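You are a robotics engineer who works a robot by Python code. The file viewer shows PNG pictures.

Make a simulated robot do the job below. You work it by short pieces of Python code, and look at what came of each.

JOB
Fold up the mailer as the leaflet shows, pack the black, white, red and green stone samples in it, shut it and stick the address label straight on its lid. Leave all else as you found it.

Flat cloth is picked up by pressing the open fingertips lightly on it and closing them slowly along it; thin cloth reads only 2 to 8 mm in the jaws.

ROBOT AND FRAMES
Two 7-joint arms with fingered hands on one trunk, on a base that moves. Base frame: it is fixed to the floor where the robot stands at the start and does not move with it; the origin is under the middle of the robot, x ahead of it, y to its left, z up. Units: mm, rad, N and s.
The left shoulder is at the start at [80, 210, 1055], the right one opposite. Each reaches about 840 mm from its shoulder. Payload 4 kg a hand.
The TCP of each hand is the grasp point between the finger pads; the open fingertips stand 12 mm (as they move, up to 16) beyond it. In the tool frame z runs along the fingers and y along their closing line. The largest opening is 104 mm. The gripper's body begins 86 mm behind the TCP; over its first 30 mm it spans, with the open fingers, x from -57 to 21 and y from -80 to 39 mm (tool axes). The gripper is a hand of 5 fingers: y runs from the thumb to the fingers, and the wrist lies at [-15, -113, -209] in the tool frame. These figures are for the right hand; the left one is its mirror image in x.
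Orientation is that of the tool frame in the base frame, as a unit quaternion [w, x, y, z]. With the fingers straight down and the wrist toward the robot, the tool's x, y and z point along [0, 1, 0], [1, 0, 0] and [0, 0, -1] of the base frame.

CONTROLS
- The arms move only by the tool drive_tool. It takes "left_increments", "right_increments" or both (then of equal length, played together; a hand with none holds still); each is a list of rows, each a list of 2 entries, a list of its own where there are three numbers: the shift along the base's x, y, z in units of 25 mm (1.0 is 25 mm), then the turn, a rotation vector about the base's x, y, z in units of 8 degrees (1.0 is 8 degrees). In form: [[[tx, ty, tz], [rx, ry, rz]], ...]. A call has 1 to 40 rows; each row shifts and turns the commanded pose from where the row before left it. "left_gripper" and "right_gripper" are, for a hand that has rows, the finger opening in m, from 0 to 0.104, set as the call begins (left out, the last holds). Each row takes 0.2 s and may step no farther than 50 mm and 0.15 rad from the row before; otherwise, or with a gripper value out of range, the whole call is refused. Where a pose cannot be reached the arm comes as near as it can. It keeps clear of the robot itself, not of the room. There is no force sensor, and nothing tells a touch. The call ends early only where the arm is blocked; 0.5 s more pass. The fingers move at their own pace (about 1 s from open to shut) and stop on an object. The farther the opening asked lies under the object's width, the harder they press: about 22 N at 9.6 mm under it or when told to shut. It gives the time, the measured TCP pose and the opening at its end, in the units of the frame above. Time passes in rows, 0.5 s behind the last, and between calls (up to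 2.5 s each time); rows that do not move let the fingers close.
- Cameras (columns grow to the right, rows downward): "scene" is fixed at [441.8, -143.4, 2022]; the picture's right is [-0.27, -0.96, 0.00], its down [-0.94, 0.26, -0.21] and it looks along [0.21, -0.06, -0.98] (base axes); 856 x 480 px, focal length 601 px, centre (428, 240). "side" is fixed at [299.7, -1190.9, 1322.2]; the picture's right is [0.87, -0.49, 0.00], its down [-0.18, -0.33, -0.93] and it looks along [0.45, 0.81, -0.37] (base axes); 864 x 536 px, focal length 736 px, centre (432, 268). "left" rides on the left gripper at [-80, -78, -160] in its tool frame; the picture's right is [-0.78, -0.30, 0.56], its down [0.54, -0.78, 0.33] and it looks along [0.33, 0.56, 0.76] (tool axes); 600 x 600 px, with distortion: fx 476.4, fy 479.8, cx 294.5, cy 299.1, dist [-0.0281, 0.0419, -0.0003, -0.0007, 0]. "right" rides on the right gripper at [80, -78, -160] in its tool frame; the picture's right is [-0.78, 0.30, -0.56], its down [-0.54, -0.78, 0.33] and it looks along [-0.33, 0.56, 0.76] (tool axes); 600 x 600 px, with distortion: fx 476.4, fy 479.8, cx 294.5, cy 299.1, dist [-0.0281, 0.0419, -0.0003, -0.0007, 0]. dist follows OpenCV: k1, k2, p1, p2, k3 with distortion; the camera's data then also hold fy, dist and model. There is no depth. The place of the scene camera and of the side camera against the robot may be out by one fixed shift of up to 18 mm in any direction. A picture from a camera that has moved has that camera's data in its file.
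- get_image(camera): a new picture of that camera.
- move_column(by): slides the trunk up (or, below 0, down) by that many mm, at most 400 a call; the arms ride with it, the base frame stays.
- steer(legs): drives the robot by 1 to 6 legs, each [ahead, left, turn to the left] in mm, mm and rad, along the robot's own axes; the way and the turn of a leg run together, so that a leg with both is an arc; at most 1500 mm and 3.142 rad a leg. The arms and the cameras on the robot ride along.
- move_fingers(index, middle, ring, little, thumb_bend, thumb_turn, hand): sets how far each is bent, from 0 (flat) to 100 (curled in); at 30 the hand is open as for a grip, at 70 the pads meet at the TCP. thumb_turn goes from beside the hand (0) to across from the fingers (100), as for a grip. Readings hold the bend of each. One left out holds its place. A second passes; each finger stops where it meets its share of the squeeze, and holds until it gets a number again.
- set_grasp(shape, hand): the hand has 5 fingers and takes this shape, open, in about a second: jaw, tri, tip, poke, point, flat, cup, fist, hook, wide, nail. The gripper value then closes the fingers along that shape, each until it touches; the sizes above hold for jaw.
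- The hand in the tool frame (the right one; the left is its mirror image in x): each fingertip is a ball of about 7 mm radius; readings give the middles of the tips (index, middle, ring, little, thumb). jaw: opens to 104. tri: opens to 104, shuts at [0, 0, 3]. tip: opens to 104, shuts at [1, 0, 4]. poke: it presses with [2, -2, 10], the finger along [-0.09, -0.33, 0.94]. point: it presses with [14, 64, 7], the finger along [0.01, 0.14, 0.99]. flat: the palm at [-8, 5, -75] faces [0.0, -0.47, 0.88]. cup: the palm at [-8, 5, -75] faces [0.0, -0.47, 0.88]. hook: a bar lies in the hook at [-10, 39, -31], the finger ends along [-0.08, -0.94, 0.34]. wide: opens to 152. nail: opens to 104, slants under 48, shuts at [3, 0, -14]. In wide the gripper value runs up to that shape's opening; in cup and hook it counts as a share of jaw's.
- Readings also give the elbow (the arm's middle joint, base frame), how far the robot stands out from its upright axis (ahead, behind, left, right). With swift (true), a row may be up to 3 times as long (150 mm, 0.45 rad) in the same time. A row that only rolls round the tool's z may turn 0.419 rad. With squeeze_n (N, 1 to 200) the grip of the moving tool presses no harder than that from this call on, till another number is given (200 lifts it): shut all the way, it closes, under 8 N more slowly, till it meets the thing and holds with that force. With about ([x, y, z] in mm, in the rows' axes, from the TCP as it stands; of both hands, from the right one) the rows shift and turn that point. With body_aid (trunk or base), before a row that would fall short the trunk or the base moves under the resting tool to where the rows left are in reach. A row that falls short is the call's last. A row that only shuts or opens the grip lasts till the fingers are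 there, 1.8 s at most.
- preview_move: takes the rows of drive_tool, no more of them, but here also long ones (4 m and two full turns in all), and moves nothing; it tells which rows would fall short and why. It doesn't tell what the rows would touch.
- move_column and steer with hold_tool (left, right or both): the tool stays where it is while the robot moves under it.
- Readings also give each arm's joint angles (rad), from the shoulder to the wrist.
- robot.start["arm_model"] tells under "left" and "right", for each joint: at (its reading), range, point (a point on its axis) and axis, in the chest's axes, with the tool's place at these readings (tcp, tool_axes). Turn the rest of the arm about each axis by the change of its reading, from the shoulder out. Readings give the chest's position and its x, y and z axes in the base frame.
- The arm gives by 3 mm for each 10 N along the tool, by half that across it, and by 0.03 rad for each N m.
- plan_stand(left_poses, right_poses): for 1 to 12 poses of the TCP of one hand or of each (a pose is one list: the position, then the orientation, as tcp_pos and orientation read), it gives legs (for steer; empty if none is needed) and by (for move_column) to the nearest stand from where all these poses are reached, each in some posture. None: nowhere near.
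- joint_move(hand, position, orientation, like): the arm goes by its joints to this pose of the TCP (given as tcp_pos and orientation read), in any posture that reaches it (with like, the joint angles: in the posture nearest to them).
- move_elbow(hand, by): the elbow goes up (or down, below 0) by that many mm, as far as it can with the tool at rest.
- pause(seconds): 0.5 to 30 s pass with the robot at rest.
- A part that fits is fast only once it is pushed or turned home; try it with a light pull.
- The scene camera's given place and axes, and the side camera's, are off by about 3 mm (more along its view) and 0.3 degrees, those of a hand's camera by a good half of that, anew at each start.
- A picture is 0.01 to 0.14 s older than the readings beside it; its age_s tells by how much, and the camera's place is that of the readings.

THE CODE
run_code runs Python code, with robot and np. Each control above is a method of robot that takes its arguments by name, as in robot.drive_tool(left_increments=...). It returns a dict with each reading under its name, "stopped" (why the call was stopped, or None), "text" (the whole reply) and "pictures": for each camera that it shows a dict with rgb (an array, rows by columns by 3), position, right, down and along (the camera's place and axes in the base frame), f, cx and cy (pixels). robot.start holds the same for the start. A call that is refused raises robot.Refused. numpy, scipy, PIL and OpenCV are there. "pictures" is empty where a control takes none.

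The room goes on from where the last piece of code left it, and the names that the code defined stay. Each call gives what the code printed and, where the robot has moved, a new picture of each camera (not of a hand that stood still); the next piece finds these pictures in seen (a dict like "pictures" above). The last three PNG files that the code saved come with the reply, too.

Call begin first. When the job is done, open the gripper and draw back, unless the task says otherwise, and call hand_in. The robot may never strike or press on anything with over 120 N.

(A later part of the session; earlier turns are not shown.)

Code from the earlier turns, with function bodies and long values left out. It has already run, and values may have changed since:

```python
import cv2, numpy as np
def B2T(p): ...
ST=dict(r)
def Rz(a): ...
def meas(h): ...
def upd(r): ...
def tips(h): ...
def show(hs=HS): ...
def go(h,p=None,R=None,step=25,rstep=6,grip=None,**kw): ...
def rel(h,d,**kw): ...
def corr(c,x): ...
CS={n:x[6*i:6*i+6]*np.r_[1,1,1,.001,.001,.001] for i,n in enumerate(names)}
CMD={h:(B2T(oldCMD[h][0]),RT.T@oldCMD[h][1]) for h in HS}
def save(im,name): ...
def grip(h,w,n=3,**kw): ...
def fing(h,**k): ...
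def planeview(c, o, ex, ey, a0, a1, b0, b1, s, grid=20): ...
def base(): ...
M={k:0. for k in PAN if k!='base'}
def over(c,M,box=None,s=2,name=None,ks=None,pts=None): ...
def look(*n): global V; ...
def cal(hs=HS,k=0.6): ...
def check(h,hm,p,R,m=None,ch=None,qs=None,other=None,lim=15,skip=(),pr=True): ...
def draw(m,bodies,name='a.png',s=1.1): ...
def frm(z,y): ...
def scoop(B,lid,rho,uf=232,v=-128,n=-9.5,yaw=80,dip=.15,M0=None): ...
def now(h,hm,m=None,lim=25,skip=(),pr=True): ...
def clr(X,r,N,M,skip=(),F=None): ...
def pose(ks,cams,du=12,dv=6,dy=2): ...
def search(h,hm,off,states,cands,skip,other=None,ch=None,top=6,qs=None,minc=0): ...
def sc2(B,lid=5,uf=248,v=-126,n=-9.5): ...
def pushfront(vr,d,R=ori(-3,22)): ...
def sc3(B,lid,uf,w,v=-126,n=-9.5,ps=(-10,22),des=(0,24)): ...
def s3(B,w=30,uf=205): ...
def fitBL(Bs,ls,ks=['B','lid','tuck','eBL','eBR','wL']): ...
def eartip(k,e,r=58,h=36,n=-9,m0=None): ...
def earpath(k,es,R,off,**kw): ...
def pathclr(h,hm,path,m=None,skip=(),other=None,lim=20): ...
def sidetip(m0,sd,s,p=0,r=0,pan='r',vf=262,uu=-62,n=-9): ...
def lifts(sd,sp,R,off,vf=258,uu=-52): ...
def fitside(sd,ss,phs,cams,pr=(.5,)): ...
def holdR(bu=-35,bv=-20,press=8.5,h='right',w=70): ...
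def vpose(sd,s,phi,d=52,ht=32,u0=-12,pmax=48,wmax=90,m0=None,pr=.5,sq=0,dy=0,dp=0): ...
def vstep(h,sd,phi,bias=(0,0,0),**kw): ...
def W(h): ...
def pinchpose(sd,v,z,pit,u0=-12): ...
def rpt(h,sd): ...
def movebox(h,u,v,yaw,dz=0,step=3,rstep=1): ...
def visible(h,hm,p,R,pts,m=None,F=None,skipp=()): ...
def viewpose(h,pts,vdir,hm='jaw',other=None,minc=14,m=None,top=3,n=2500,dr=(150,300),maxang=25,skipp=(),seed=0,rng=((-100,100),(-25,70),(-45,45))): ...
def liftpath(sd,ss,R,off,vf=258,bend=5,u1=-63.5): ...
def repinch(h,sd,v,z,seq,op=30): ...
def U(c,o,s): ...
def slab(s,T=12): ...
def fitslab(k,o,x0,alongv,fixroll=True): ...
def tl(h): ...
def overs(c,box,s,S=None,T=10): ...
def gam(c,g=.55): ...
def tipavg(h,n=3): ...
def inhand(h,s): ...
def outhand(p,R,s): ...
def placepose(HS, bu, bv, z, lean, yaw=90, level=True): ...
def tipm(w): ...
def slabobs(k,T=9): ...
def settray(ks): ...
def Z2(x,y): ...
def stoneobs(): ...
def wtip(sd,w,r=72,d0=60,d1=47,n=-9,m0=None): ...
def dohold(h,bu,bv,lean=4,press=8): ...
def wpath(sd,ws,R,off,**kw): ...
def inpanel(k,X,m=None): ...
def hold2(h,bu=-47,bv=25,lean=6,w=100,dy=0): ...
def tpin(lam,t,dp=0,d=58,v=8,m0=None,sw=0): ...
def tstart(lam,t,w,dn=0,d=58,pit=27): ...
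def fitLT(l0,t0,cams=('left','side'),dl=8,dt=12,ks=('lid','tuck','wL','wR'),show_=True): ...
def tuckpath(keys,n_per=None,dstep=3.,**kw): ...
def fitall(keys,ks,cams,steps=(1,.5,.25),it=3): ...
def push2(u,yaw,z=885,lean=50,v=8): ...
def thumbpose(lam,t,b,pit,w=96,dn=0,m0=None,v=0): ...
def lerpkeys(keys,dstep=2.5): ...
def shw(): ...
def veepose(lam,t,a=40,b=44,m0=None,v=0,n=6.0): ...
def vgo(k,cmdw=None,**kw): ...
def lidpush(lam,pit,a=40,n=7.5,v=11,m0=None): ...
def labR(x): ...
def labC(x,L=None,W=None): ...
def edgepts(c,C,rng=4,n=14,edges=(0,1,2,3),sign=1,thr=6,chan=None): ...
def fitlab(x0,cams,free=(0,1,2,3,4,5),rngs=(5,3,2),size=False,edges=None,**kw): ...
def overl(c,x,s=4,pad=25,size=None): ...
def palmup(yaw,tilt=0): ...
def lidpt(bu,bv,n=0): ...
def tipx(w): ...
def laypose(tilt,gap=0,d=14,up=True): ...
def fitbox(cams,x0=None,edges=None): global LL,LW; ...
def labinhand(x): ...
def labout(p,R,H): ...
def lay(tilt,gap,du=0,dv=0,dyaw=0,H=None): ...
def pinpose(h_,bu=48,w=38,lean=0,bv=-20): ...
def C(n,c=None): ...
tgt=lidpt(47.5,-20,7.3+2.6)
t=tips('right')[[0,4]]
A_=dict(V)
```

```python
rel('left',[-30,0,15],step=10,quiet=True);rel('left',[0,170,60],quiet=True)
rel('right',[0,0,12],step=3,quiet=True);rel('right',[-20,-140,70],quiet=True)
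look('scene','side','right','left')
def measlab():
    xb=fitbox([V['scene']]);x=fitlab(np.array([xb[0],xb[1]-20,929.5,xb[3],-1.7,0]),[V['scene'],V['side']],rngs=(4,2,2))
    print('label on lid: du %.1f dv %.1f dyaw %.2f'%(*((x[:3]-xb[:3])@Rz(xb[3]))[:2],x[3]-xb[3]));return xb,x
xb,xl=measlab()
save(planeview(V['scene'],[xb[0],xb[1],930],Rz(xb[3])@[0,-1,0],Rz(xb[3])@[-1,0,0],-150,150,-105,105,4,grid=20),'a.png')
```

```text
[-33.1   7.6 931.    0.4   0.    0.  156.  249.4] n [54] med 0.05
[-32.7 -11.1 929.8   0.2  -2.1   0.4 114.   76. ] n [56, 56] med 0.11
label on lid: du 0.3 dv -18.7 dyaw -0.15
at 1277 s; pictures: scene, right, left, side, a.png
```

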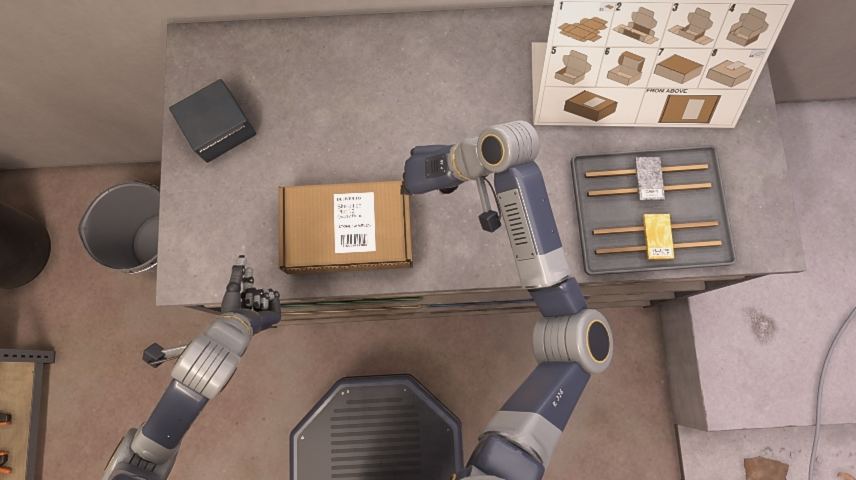

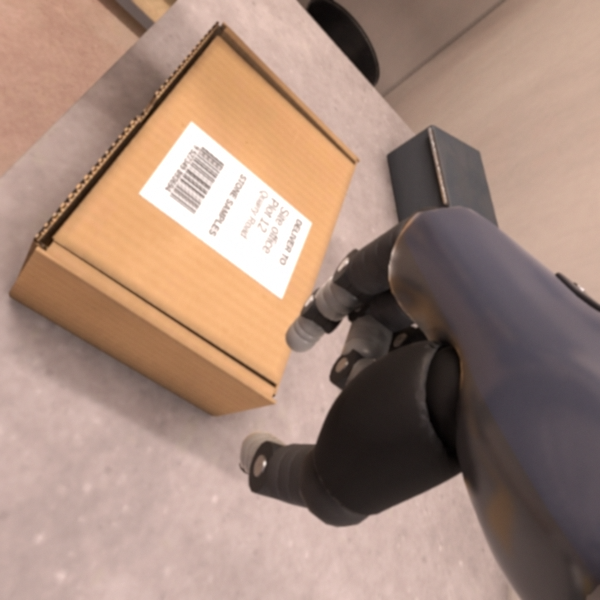

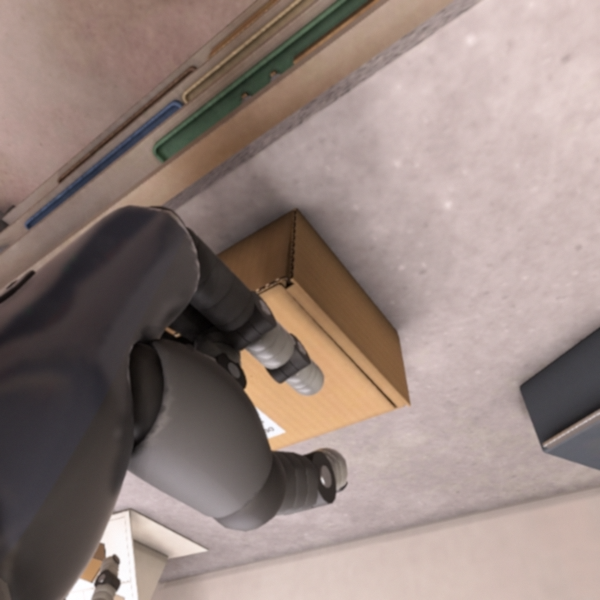

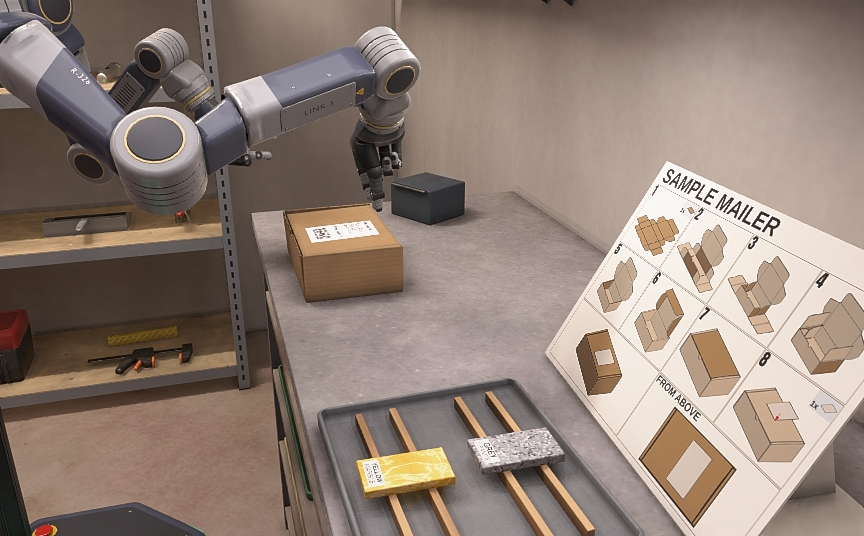

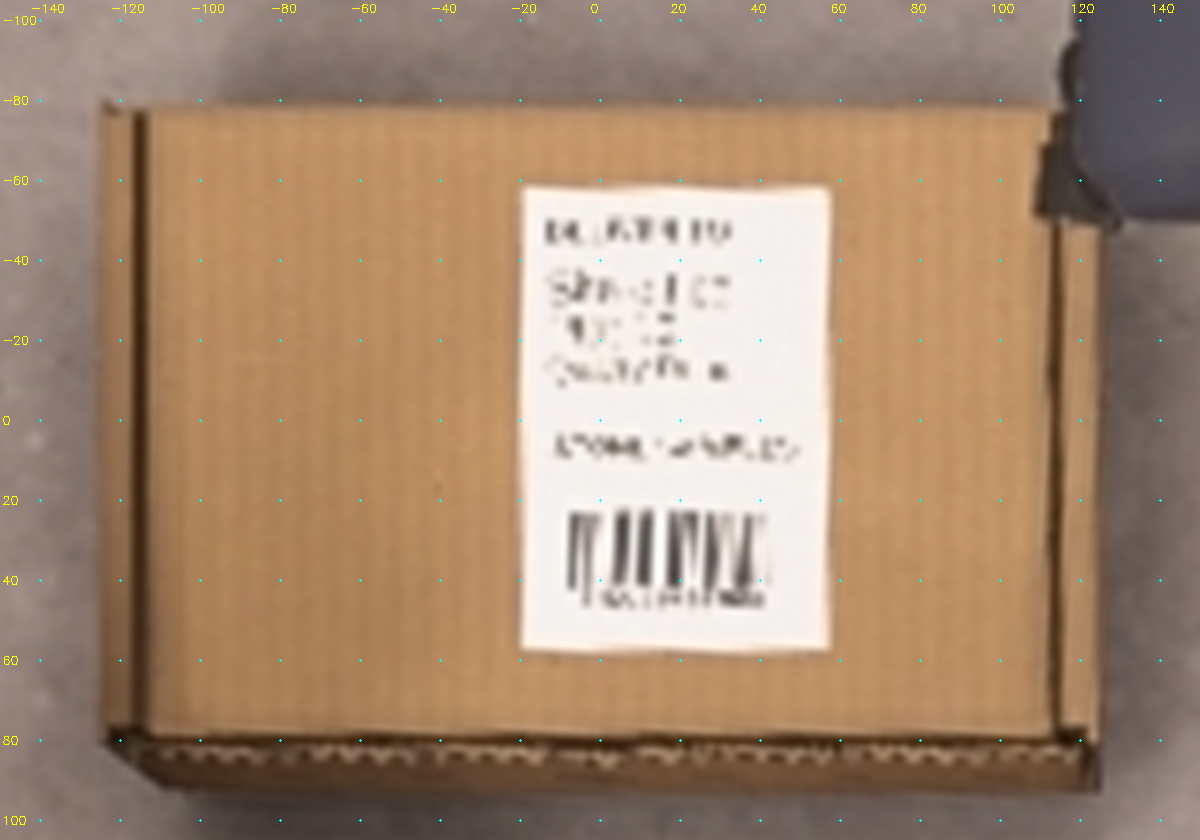

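```python
import inspect
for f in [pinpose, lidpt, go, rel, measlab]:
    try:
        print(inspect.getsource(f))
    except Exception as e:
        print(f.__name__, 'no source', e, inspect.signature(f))
print(M)
look('scene','side','right')
show('right'); show('left')
```

```text
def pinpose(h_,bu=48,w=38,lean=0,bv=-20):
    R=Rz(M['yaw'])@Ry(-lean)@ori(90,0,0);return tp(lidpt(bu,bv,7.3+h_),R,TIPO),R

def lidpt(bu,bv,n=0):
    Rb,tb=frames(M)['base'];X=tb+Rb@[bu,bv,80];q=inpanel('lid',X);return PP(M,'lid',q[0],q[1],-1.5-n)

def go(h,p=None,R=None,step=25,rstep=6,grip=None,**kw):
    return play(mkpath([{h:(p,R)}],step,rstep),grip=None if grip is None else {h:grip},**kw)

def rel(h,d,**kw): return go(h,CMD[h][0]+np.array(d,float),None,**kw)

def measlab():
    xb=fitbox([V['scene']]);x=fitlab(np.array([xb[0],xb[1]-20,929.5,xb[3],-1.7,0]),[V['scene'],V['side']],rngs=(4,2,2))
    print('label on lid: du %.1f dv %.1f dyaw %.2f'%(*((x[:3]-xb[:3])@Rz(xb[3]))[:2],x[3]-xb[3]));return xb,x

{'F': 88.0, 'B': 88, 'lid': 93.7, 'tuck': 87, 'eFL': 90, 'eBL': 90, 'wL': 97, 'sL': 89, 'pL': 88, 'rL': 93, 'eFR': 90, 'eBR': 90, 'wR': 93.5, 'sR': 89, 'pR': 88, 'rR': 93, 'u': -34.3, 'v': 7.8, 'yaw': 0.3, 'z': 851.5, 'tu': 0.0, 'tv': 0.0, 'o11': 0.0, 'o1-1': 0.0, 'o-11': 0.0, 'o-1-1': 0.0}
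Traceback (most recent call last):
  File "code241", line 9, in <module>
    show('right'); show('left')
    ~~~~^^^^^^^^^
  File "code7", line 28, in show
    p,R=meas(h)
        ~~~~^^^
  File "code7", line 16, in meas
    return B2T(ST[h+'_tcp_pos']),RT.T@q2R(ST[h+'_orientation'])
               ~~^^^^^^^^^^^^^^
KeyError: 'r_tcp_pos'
at 1277 s; pictures: none, as the robot has not moved
```

```python
look('scene','side','right')
show()
print(tips('right'))
for k in ['scene','side','right']:
    print(k, type(V[k]), V[k].keys() if hasattr(V[k],'keys') else None)
from PIL import Image
save(V['scene']['rgb'],'a.png');save(V['side']['rgb'],'b.png');save(V['right']['rgb'],'c.png')
xb,x=measlab()
```

```text
left p [-136.7  156.8 1032.6] ypr [-176.6  -69.7    8.9] err [-1.8 -1.6  2.2] dR 0.2 w 21.5 q [0.91, 0.39, -1.42, 2.24, 0.15, -1.74, -2.35]
right p [  -7.5 -151.7 1025.3] ypr [90.   0.2 -4.9] err [-1.  -0.5  1.6] dR 0.2 w 39.3 q [0.61, 1.1, -0.96, 1.1, 1.46, -1.56, -1.28]
[[  -6.8 -126.  1020.9]
 [  -2.5 -155.4 1073. ]
 [  13.2 -158.9 1082.1]
 [  22.7 -159.3 1090.1]
 [  -7.4 -178.1 1021.7]]
scene <class 'dict'> dict_keys(['position', 'right', 'down', 'along', 'f', 'cx', 'cy', 'age_s', 'rgb'])
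side <class 'dict'> dict_keys(['position', 'right', 'down', 'along', 'f', 'cx', 'cy', 'age_s', 'rgb'])
right <class 'dict'> dict_keys(['position', 'right', 'down', 'along', 'f', 'cx', 'cy', 'fy', 'dist', 'model', 'age_s', 'rgb'])
[-33.1   7.6 931.    0.4   0.    0.  156.  249.4] n [54] med 0.05
[-32.7 -11.1 929.8   0.2  -2.1   0.4 114.   76. ] n [56, 56] med 0.11
label on lid: du 0.3 dv -18.7 dyaw -0.15
at 1277 s; pictures: a.png, b.png, c.png
```

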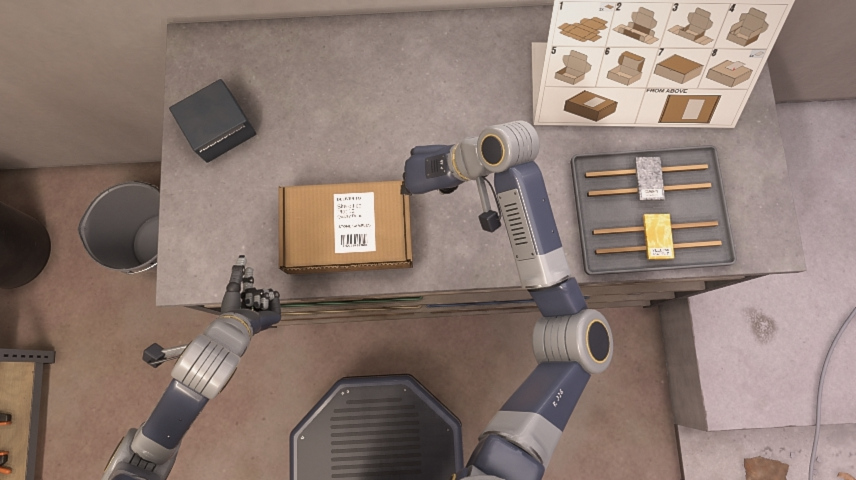

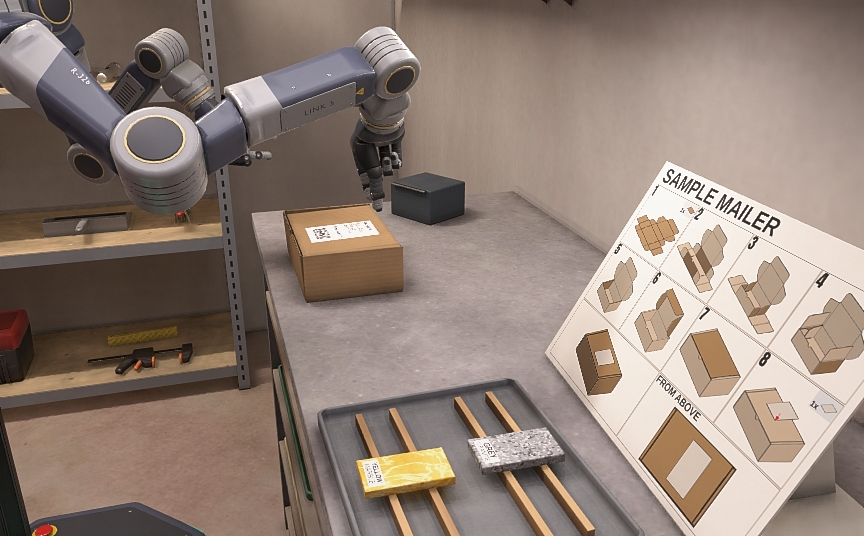

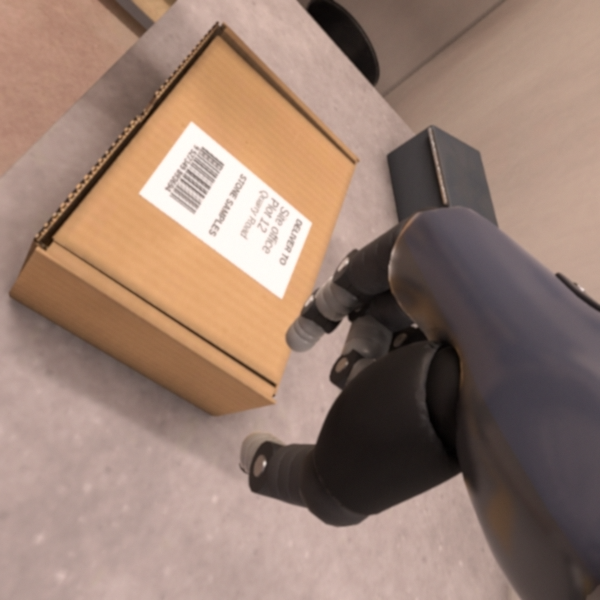

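```python
def pressat(bu,bv=-19,w=38,depths=(6,2,0,-2,-3.5),up=22,lim=3.6):
    p,R=pinpose(up,bu,w,5,bv); go('right',p,R,step=20,quiet=True)
    p,R=pinpose(9,bu,w,5,bv); go('right',p,R,step=7,quiet=True)
    e0=meas('right')[0]-CMD['right'][0]
    print('bu',bu,'free err',np.round(e0,1))
    for h_ in depths:
        p,R=pinpose(h_,bu,w,5,bv); go('right',p,R,step=2,quiet=True)
        e=meas('right')[0]-CMD['right'][0]-e0
        t=tips('right')
        print('  h',h_,'give',np.round(e,1),'tips',np.round(t[0],1),np.round(t[4],1))
        if e[2]>lim: break
    upd(robot.pause(seconds=1.0))
p,R=pinpose(70,40,38,5,-19); go('right',p,R,step=20)
pressat(40)
look('scene','side','right')
save(V['right']['rgb'],'c.png')
```

```text
right p [   3.3   -9.7 1010.2] ypr [90.1 -0.1 -4.9] err [ 0.   1.3 -0.3] dR 0.2 w 39.3 q [0.31, 1.11, -1.0, 1.05, 1.4, -1.37, -1.08]
bu 40 free err [-0.3  1.8 -0.7]
  h 6 give [-2.  -2.   1.4] tips [  3.4  14.6 942.8] [  2.9 -37.5 943.6]
  h 2 give [-0.7 -2.6  0.8] tips [  4.9  14.  938.2] [  4.3 -38.1 939. ]
  h 0 give [-0.7 -2.3  2.6] tips [  5.   14.2 938. ] [  4.4 -37.9 938.8]
  h -2 give [-1.  -2.6  3.2] tips [  4.8  13.9 936.7] [  5.1 -39.5 937.6]
  h -3.5 give [-1.2 -2.5  4.9] tips [  3.9  13.6 937.2] [  4.2 -38.  937.1]
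at 1286 s; pictures: scene, right, side, c.png
```

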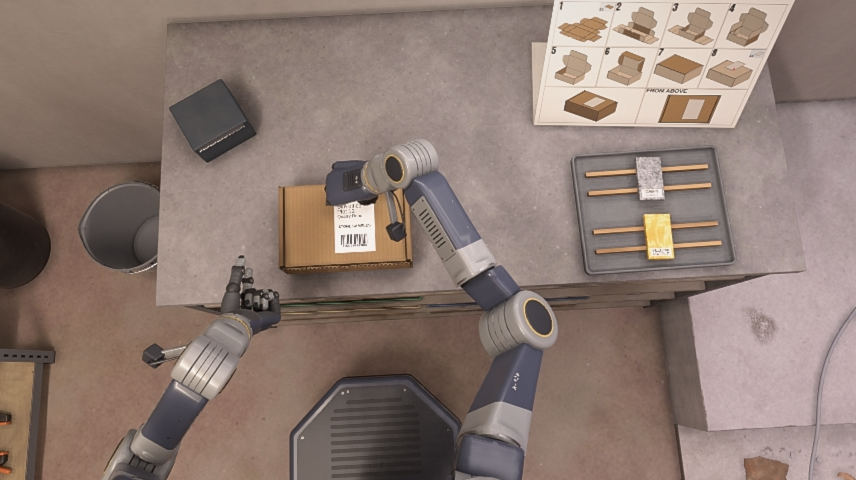

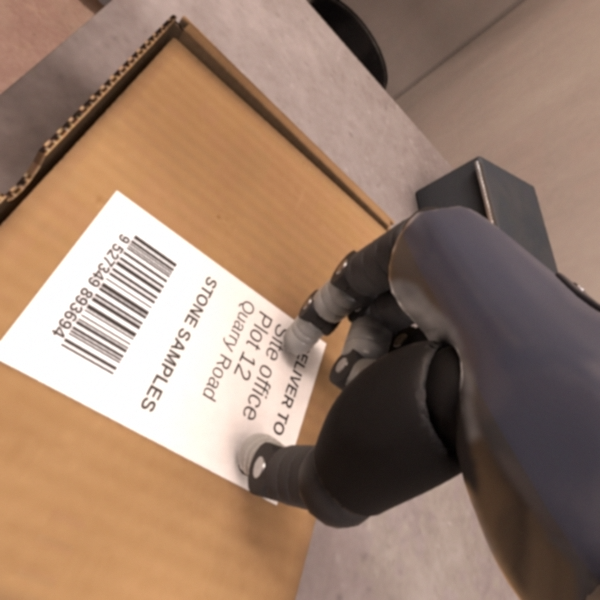

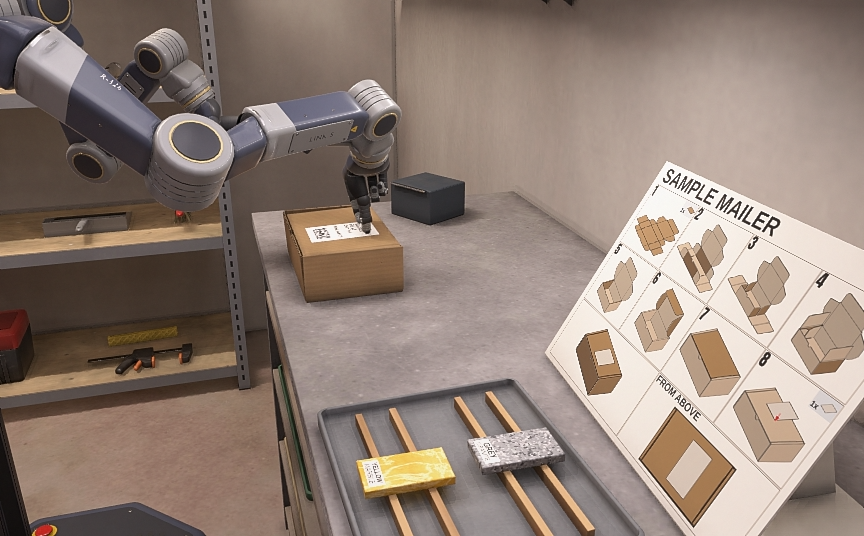

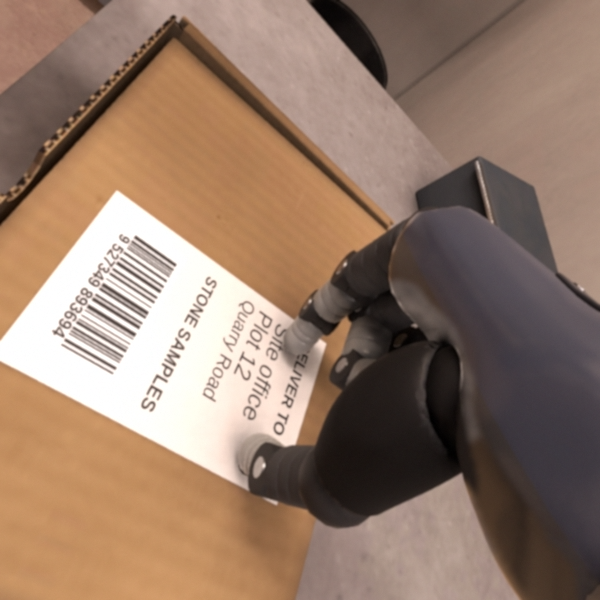

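```python
p,R=pinpose(22,40,38,5,-19); go('right',p,R,step=8,quiet=True)
grip('right',12,n=4)
pressat(0,depths=(6,2,0,-2,-3.5,-5),lim=4.0)
look('scene','side','right')
show(['right'])
```

```text
bu 0 free err [-3.  -0.7  0.4]
  h 6 give [ 0.7  0.9 -0.2] tips [-37.6   0.9 941.2] [-36.  -25.4 942.8]
  h 2 give [ 1.8 -0.1  0.9] tips [-36.4  -0.1 938.3] [-34.8 -26.4 940. ]
  h 0 give [1.8 0.1 2.8] tips [-36.4   0.1 938.2] [-34.8 -26.2 939.8]
  h -2 give [1.8 0.2 5.1] tips [-36.3   0.1 938.5] [-34.7 -26.2 940.1]
right p [-35.7 -11.5 942.5] ypr [90.   0.3 -4.9] err [-1.2 -0.3  5.2] dR 0.4 w 13.1 q [0.4, 0.93, -1.09, 1.17, 1.32, -1.27, -1.09]
at 1293 s; pictures: scene, right, side
```

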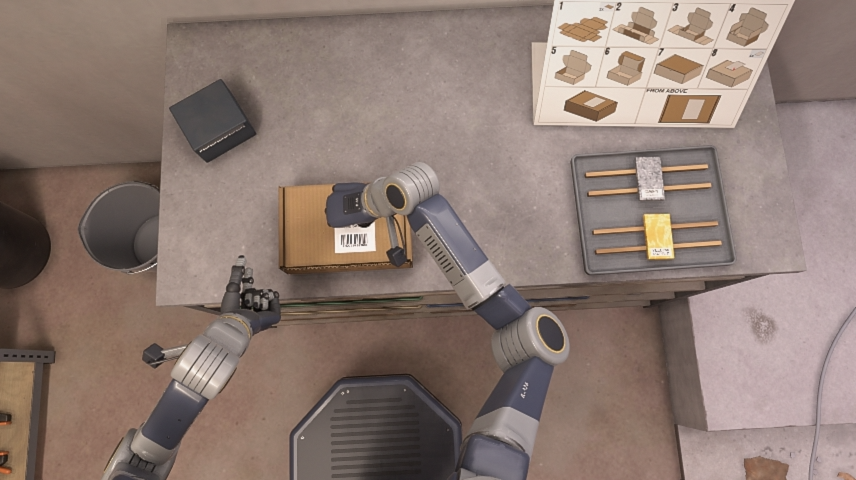

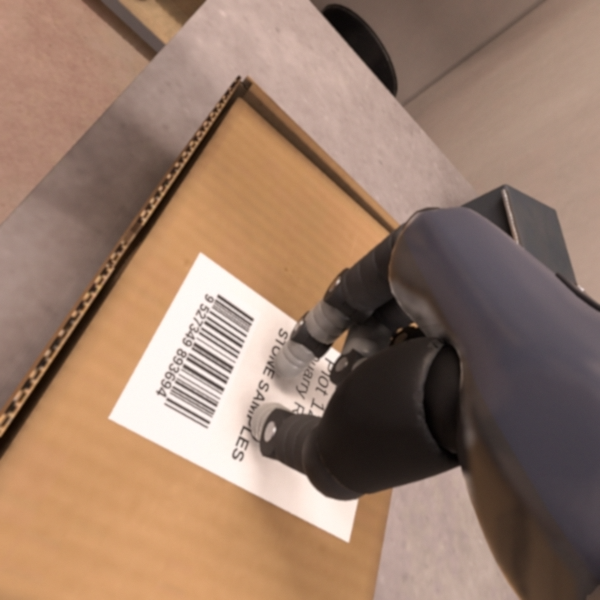

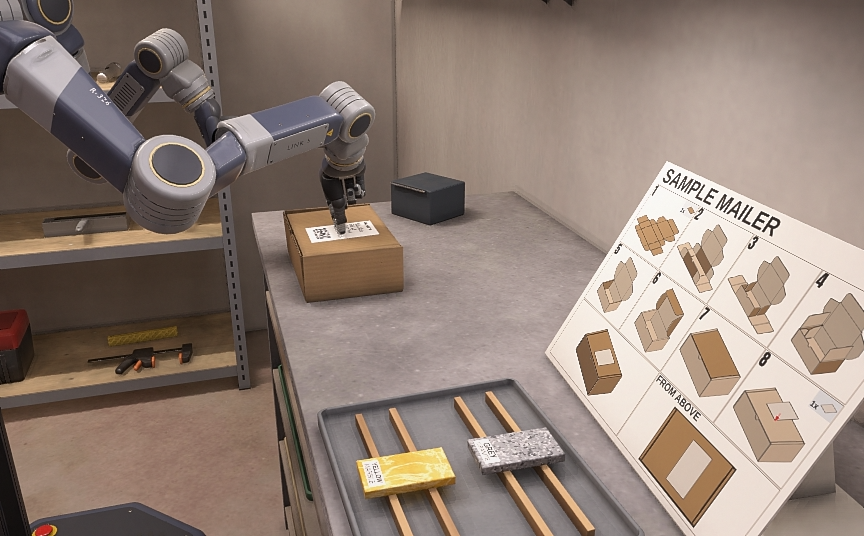

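```python
p,R=pinpose(22,0,38,5,-19); go('right',p,R,step=8,quiet=True)
grip('right',44,n=4)
pressat(-44,depths=(6,2,0,-2,-3.5),lim=3.0)
look('right'); save(V['right']['rgb'],'c.png')
p,R=pinpose(22,-44,38,5,-19); go('right',p,R,step=8,quiet=True)
pressat(-18,depths=(4,1,-1,-2.5),lim=3.0)
p,R=pinpose(22,-18,38,5,-19); go('right',p,R,step=8,quiet=True)
pressat(18,depths=(4,1,-1,-2.5),lim=3.0)
p,R=pinpose(22,18,38,5,-19); go('right',p,R,step=8,quiet=True)
show(['right'])
```

```text
bu -44 free err [-1.5 -0.3 -0.4]
  h 6 give [ 1.8 -1.3  0.2] tips [-78.8  16.  939.1] [-78.1 -42.5 941. ]
  h 2 give [ 0.1  0.7 -0.1] tips [-80.5  18.  934.9] [-79.7 -40.5 936.5]
  h 0 give [0.  1.  1.6] tips [-79.6  19.4 934.9] [-79.7 -40.2 936.2]
  h -2 give [0.2 0.7 4.5] tips [-79.9  18.1 937.5] [-79.5 -40.5 937.1]
bu -18 free err [ 0.4 -2.  -0.4]
  h 4 give [-0.7  1.9  0.4] tips [-52.5  17.9 938. ] [-52.3 -41.8 939.7]
  h 1 give [-1.6  2.8  1.1] tips [-53.3  18.7 935.8] [-53.1 -40.9 937.3]
  h -1 give [-1.8  3.1  3.4] tips [-53.2  18.3 937.6] [-53.3 -40.5 937.5]
bu 18 free err [-1.8  0.1  0.4]
  h 4 give [ 1.4  0.  -0.1] tips [-17.   18.  940.3] [-16.4 -41.4 941. ]
  h 1 give [0.1 0.3 0.5] tips [-18.7  19.7 938.1] [-17.6 -41.1 938.6]
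  h -1 give [-0.7  0.1  2.1] tips [-19.3  17.9 937.2] [-18.4 -41.3 938.2]
  h -2.5 give [-0.7 -0.3  3.8] tips [-19.2  17.5 937.5] [-18.3 -41.7 938.3]
right p [-19.2 -11.7 961.8] ypr [90.1  0.2 -4.8] err [-1.9 -0.5 -0.1] dR 0.3 w 43.3 q [0.37, 1.0, -1.07, 1.11, 1.36, -1.3, -1.09]
at 1316 s; pictures: scene, right, side, c.png
```

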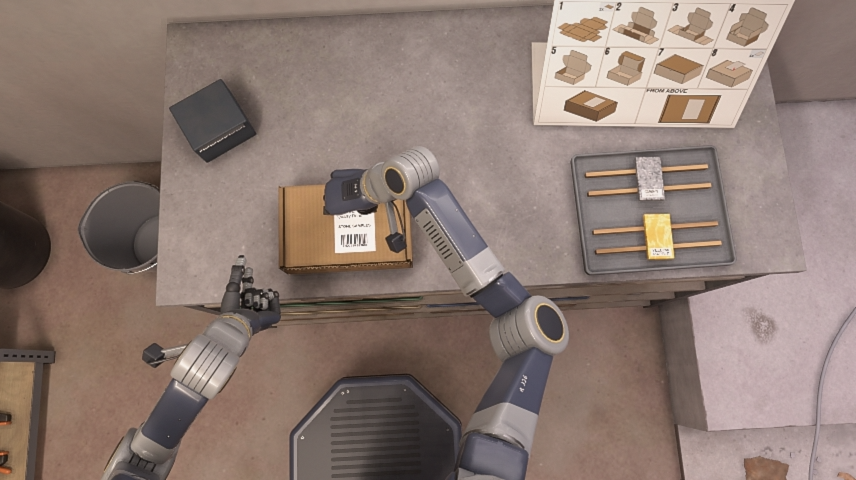

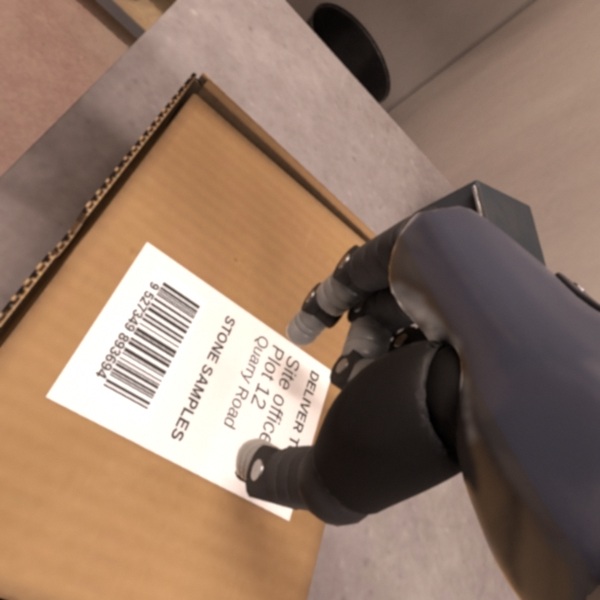

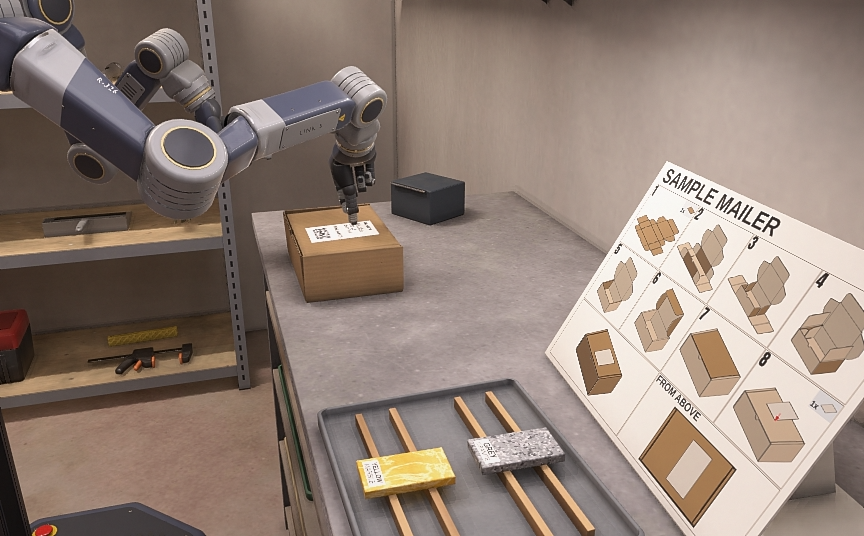

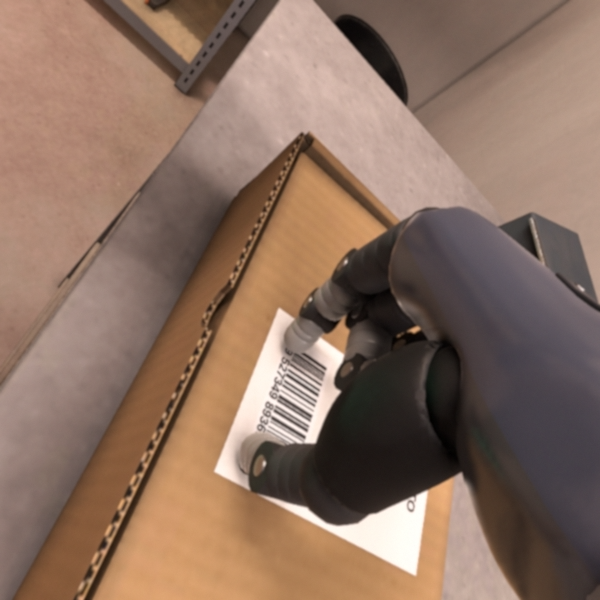

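```python
V0=None
p,R=pinpose(70,18,38,5,-19); go('right',p,R,step=20,quiet=True)
go('right',[-6.4,-151.2,1023.7],None,step=25)
look('scene','side','right')
xb,x=measlab()
import cv2
def crop(im,x0,y0,x1,y1,s=4): return cv2.resize(im[y0:y1,x0:x1],None,fx=s,fy=s,interpolation=cv2.INTER_CUBIC)
save(crop(V['scene']['rgb'],260,165,430,290,5),'a.png');save(crop(V['side']['rgb'],270,190,420,315,6),'b.png')
```

```text
right p [  -8.5 -152.  1023.3] ypr [90.1  0.3 -4.8] err [-2.1 -0.8 -0.4] dR 0.4 w 43.3 q [0.62, 1.11, -0.98, 1.11, 1.48, -1.55, -1.27]
[-33.1   7.6 931.    0.4   0.    0.  155.9 249.4] n [55] med 0.06
[-32.7 -11.1 929.9   0.2  -2.1   0.4 114.   76. ] n [56, 56] med 0.12
label on lid: du 0.2 dv -18.7 dyaw -0.13
at 1319 s; pictures: scene, right, side, a.png, b.png
```

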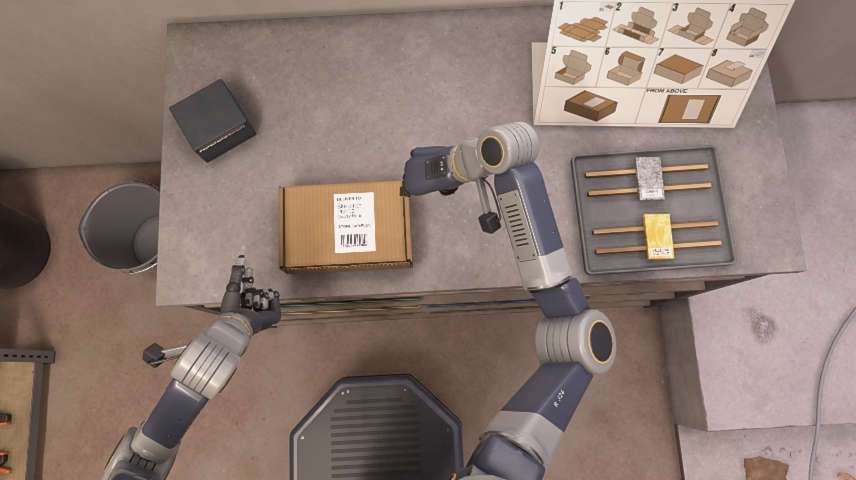

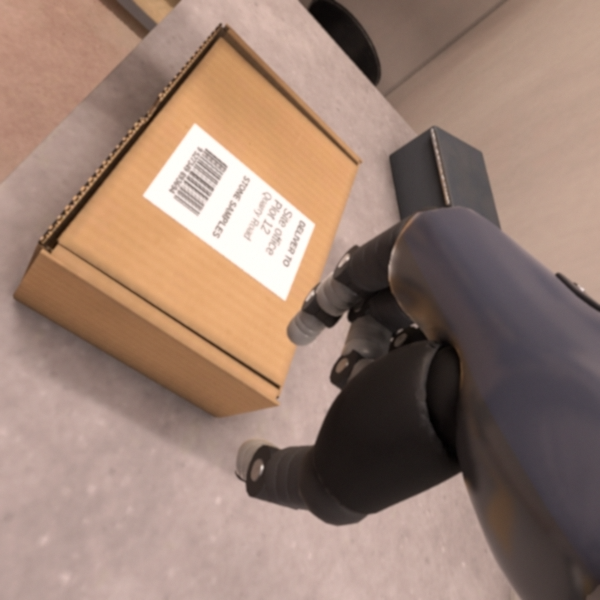

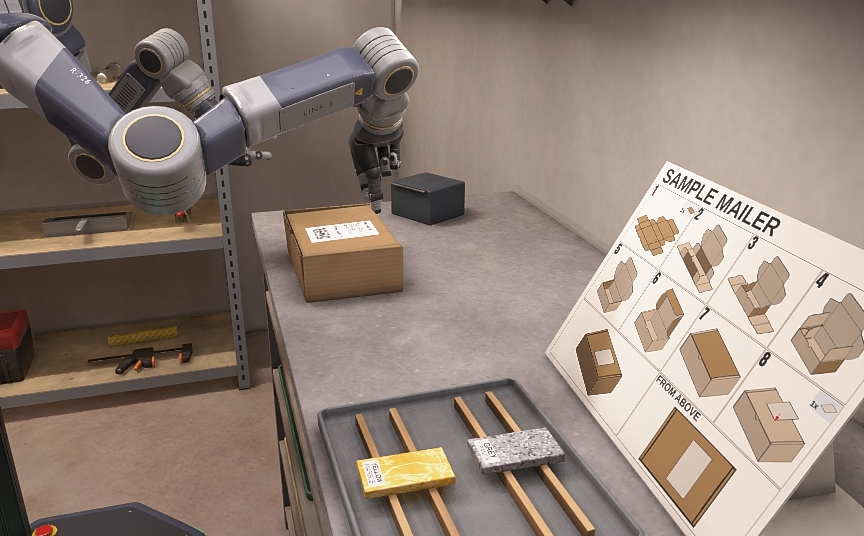

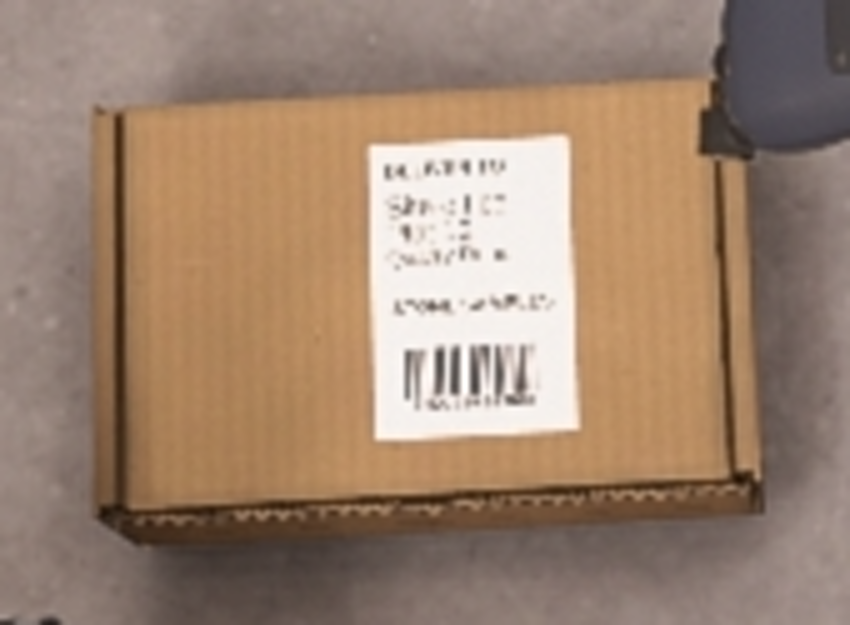

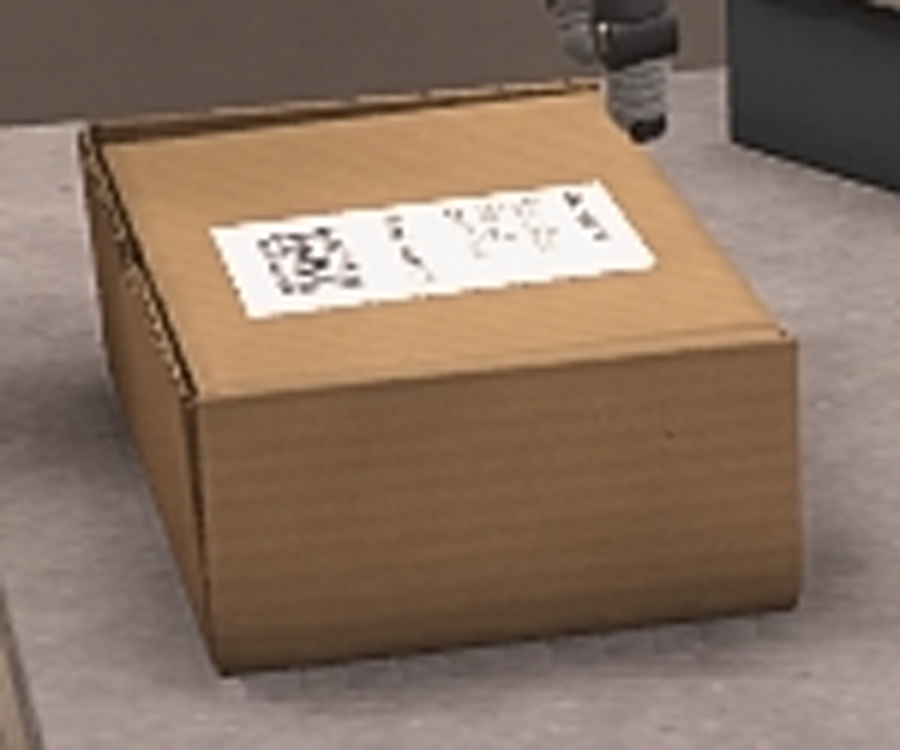

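```python
p,R=pinpose(60,0,38,5,-19); go('right',p,R,step=25,quiet=True)
grip('right',24,n=3)
pressat(-4,depths=(4,2,0.5),lim=1.5)
look('right'); A=V['right']; 
t0=tips('right')
for k in range(5):
    rel('right',[2.5,0,0.1],step=2.5,quiet=True)
    t=tips('right'); print(np.round(t[0],1),np.round(t[4],1),np.round(meas('right')[0]-CMD['right'][0],1))
look('right'); B=V['right']
save(np.hstack([A['rgb'],B['rgb']]),'c.png')
rel('right',[0,0,20],step=7,quiet=True); rel('right',[0,0,40],step=20,quiet=True)
go('right',[-6.4,-171.2,1023.7],None,step=25)
look('scene','side','right')
xb,x=measlab()
```

```text
bu -4 free err [-1.4  0.8 -0.4]
  h 4 give [-1.  -0.1 -1.1] tips [-41.    8.4 937.7] [-40.5 -29.9 938.4]
  h 2 give [-1.1 -1.7  0.6] tips [-41.    6.8 937.4] [-40.5 -31.5 938.1]
  h 0.5 give [-1.  -1.5  1.9] tips [-40.9   7.  937.2] [-40.4 -31.3 938. ]
[-38.6   6.3 937. ] [-38.1 -32.  937.9] [-2.6 -1.4  1.3]
[-37.2   0.8 938.4] [-36.7 -23.5 939.2] [-1.9 -0.3  0.8]
[-32.9   5.7 936.7] [-32.5 -30.7 937.8] [-1.3 -0.3 -0. ]
[-30.7   7.2 937.2] [-32.1 -27.9 938.6] [-3.3  1.2  1.8]
[-27.3   6.5 936.9] [-28.7 -28.6 938.3] [-2.4  0.5  1.4]
right p [  -8.2 -172.2 1023.5] ypr [90.1  0.2 -4.9] err [-1.8 -1.  -0.2] dR 0.3 w 25.6 q [0.64, 1.11, -0.96, 1.08, 1.47, -1.58, -1.32]
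[-33.1   7.7 931.    0.4   0.    0.  156.  249.5] n [56] med 0.05
[-32.7 -11.1 929.9   0.2  -2.1   0.4 114.   76. ] n [56, 56] med 0.12
label on lid: du 0.3 dv -18.7 dyaw -0.14
at 1334 s; pictures: scene, right, side, c.png
```

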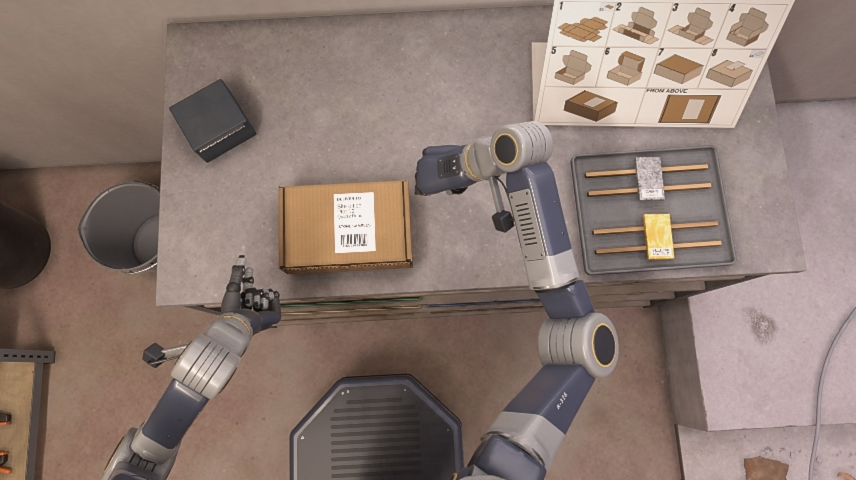

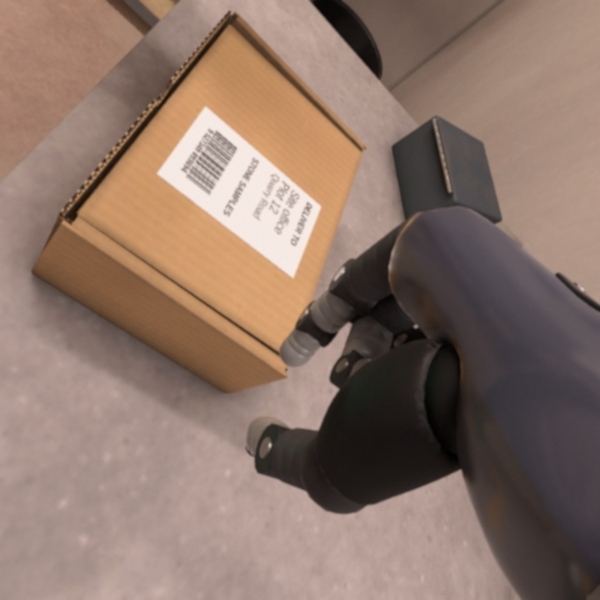

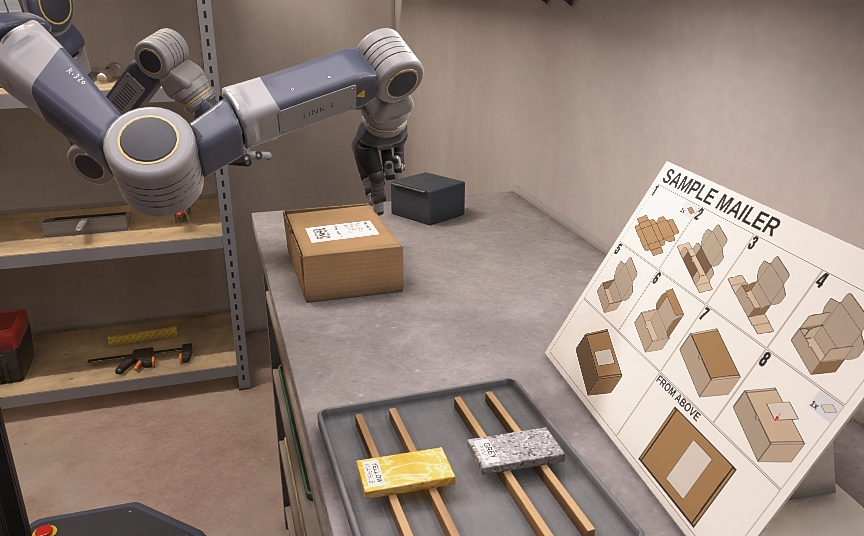

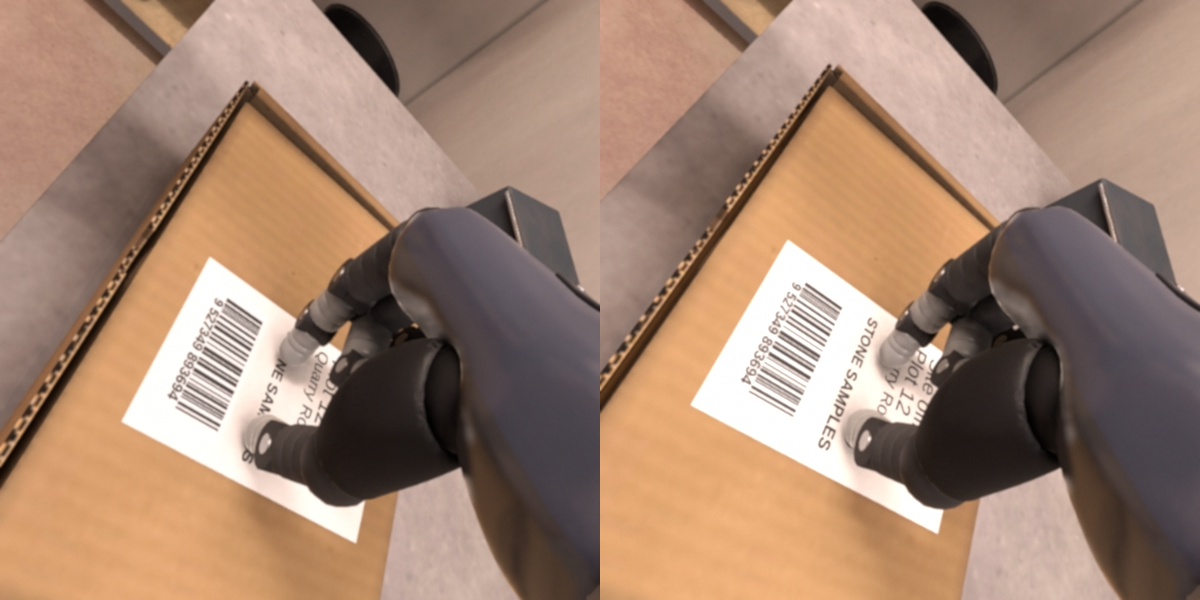

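```python
print('start in T',B2T([0,0,0]), 'base',base())
rel('right',[-30,-20,70],step=25)
rel('left',[0,20,50],step=25)
grip('right',104,n=5,squeeze_n=200)
grip('left',104,n=5,squeeze_n=200)
show()
look('scene','side')
save(crop(V['scene']['rgb'],525,0,800,135,4),'a.png');save(crop(V['side']['rgb'],540,150,864,536,3),'b.png')
```

```text
start in T [-774.2  -97.6    0. ] base (array([-573.8,   23.9]), np.float64(-0.06588837482578079))
right p [ -39.2 -190.1 1093. ] ypr [90.   0.2 -5.1] err [-2.8  1.1 -0.7] dR 0.3 w 25.6 q [0.73, 1.18, -0.91, 1.25, 1.55, -1.71, -1.18]
left p [-135.3  177.2 1083.5] ypr [-176.6  -69.5    8.9] err [-0.5 -1.1  3.1] dR 0.3 w 21.5 q [0.75, 0.58, -1.16, 2.31, 0.37, -1.92, -2.3]
left p [-135.2  177.1 1083.3] ypr [-176.5  -69.6    8.8] err [-0.3 -1.2  2.9] dR 0.2 w 94.9 q [0.75, 0.58, -1.17, 2.31, 0.36, -1.91, -2.3]
right p [ -37.5 -188.9 1092.3] ypr [90.1  0.2 -4.9] err [-1.1  2.3 -1.4] dR 0.3 w 95.3 q [0.73, 1.18, -0.91, 1.24, 1.55, -1.72, -1.18]
at 1345 s; pictures: scene, right, left, side, a.png, b.png
```

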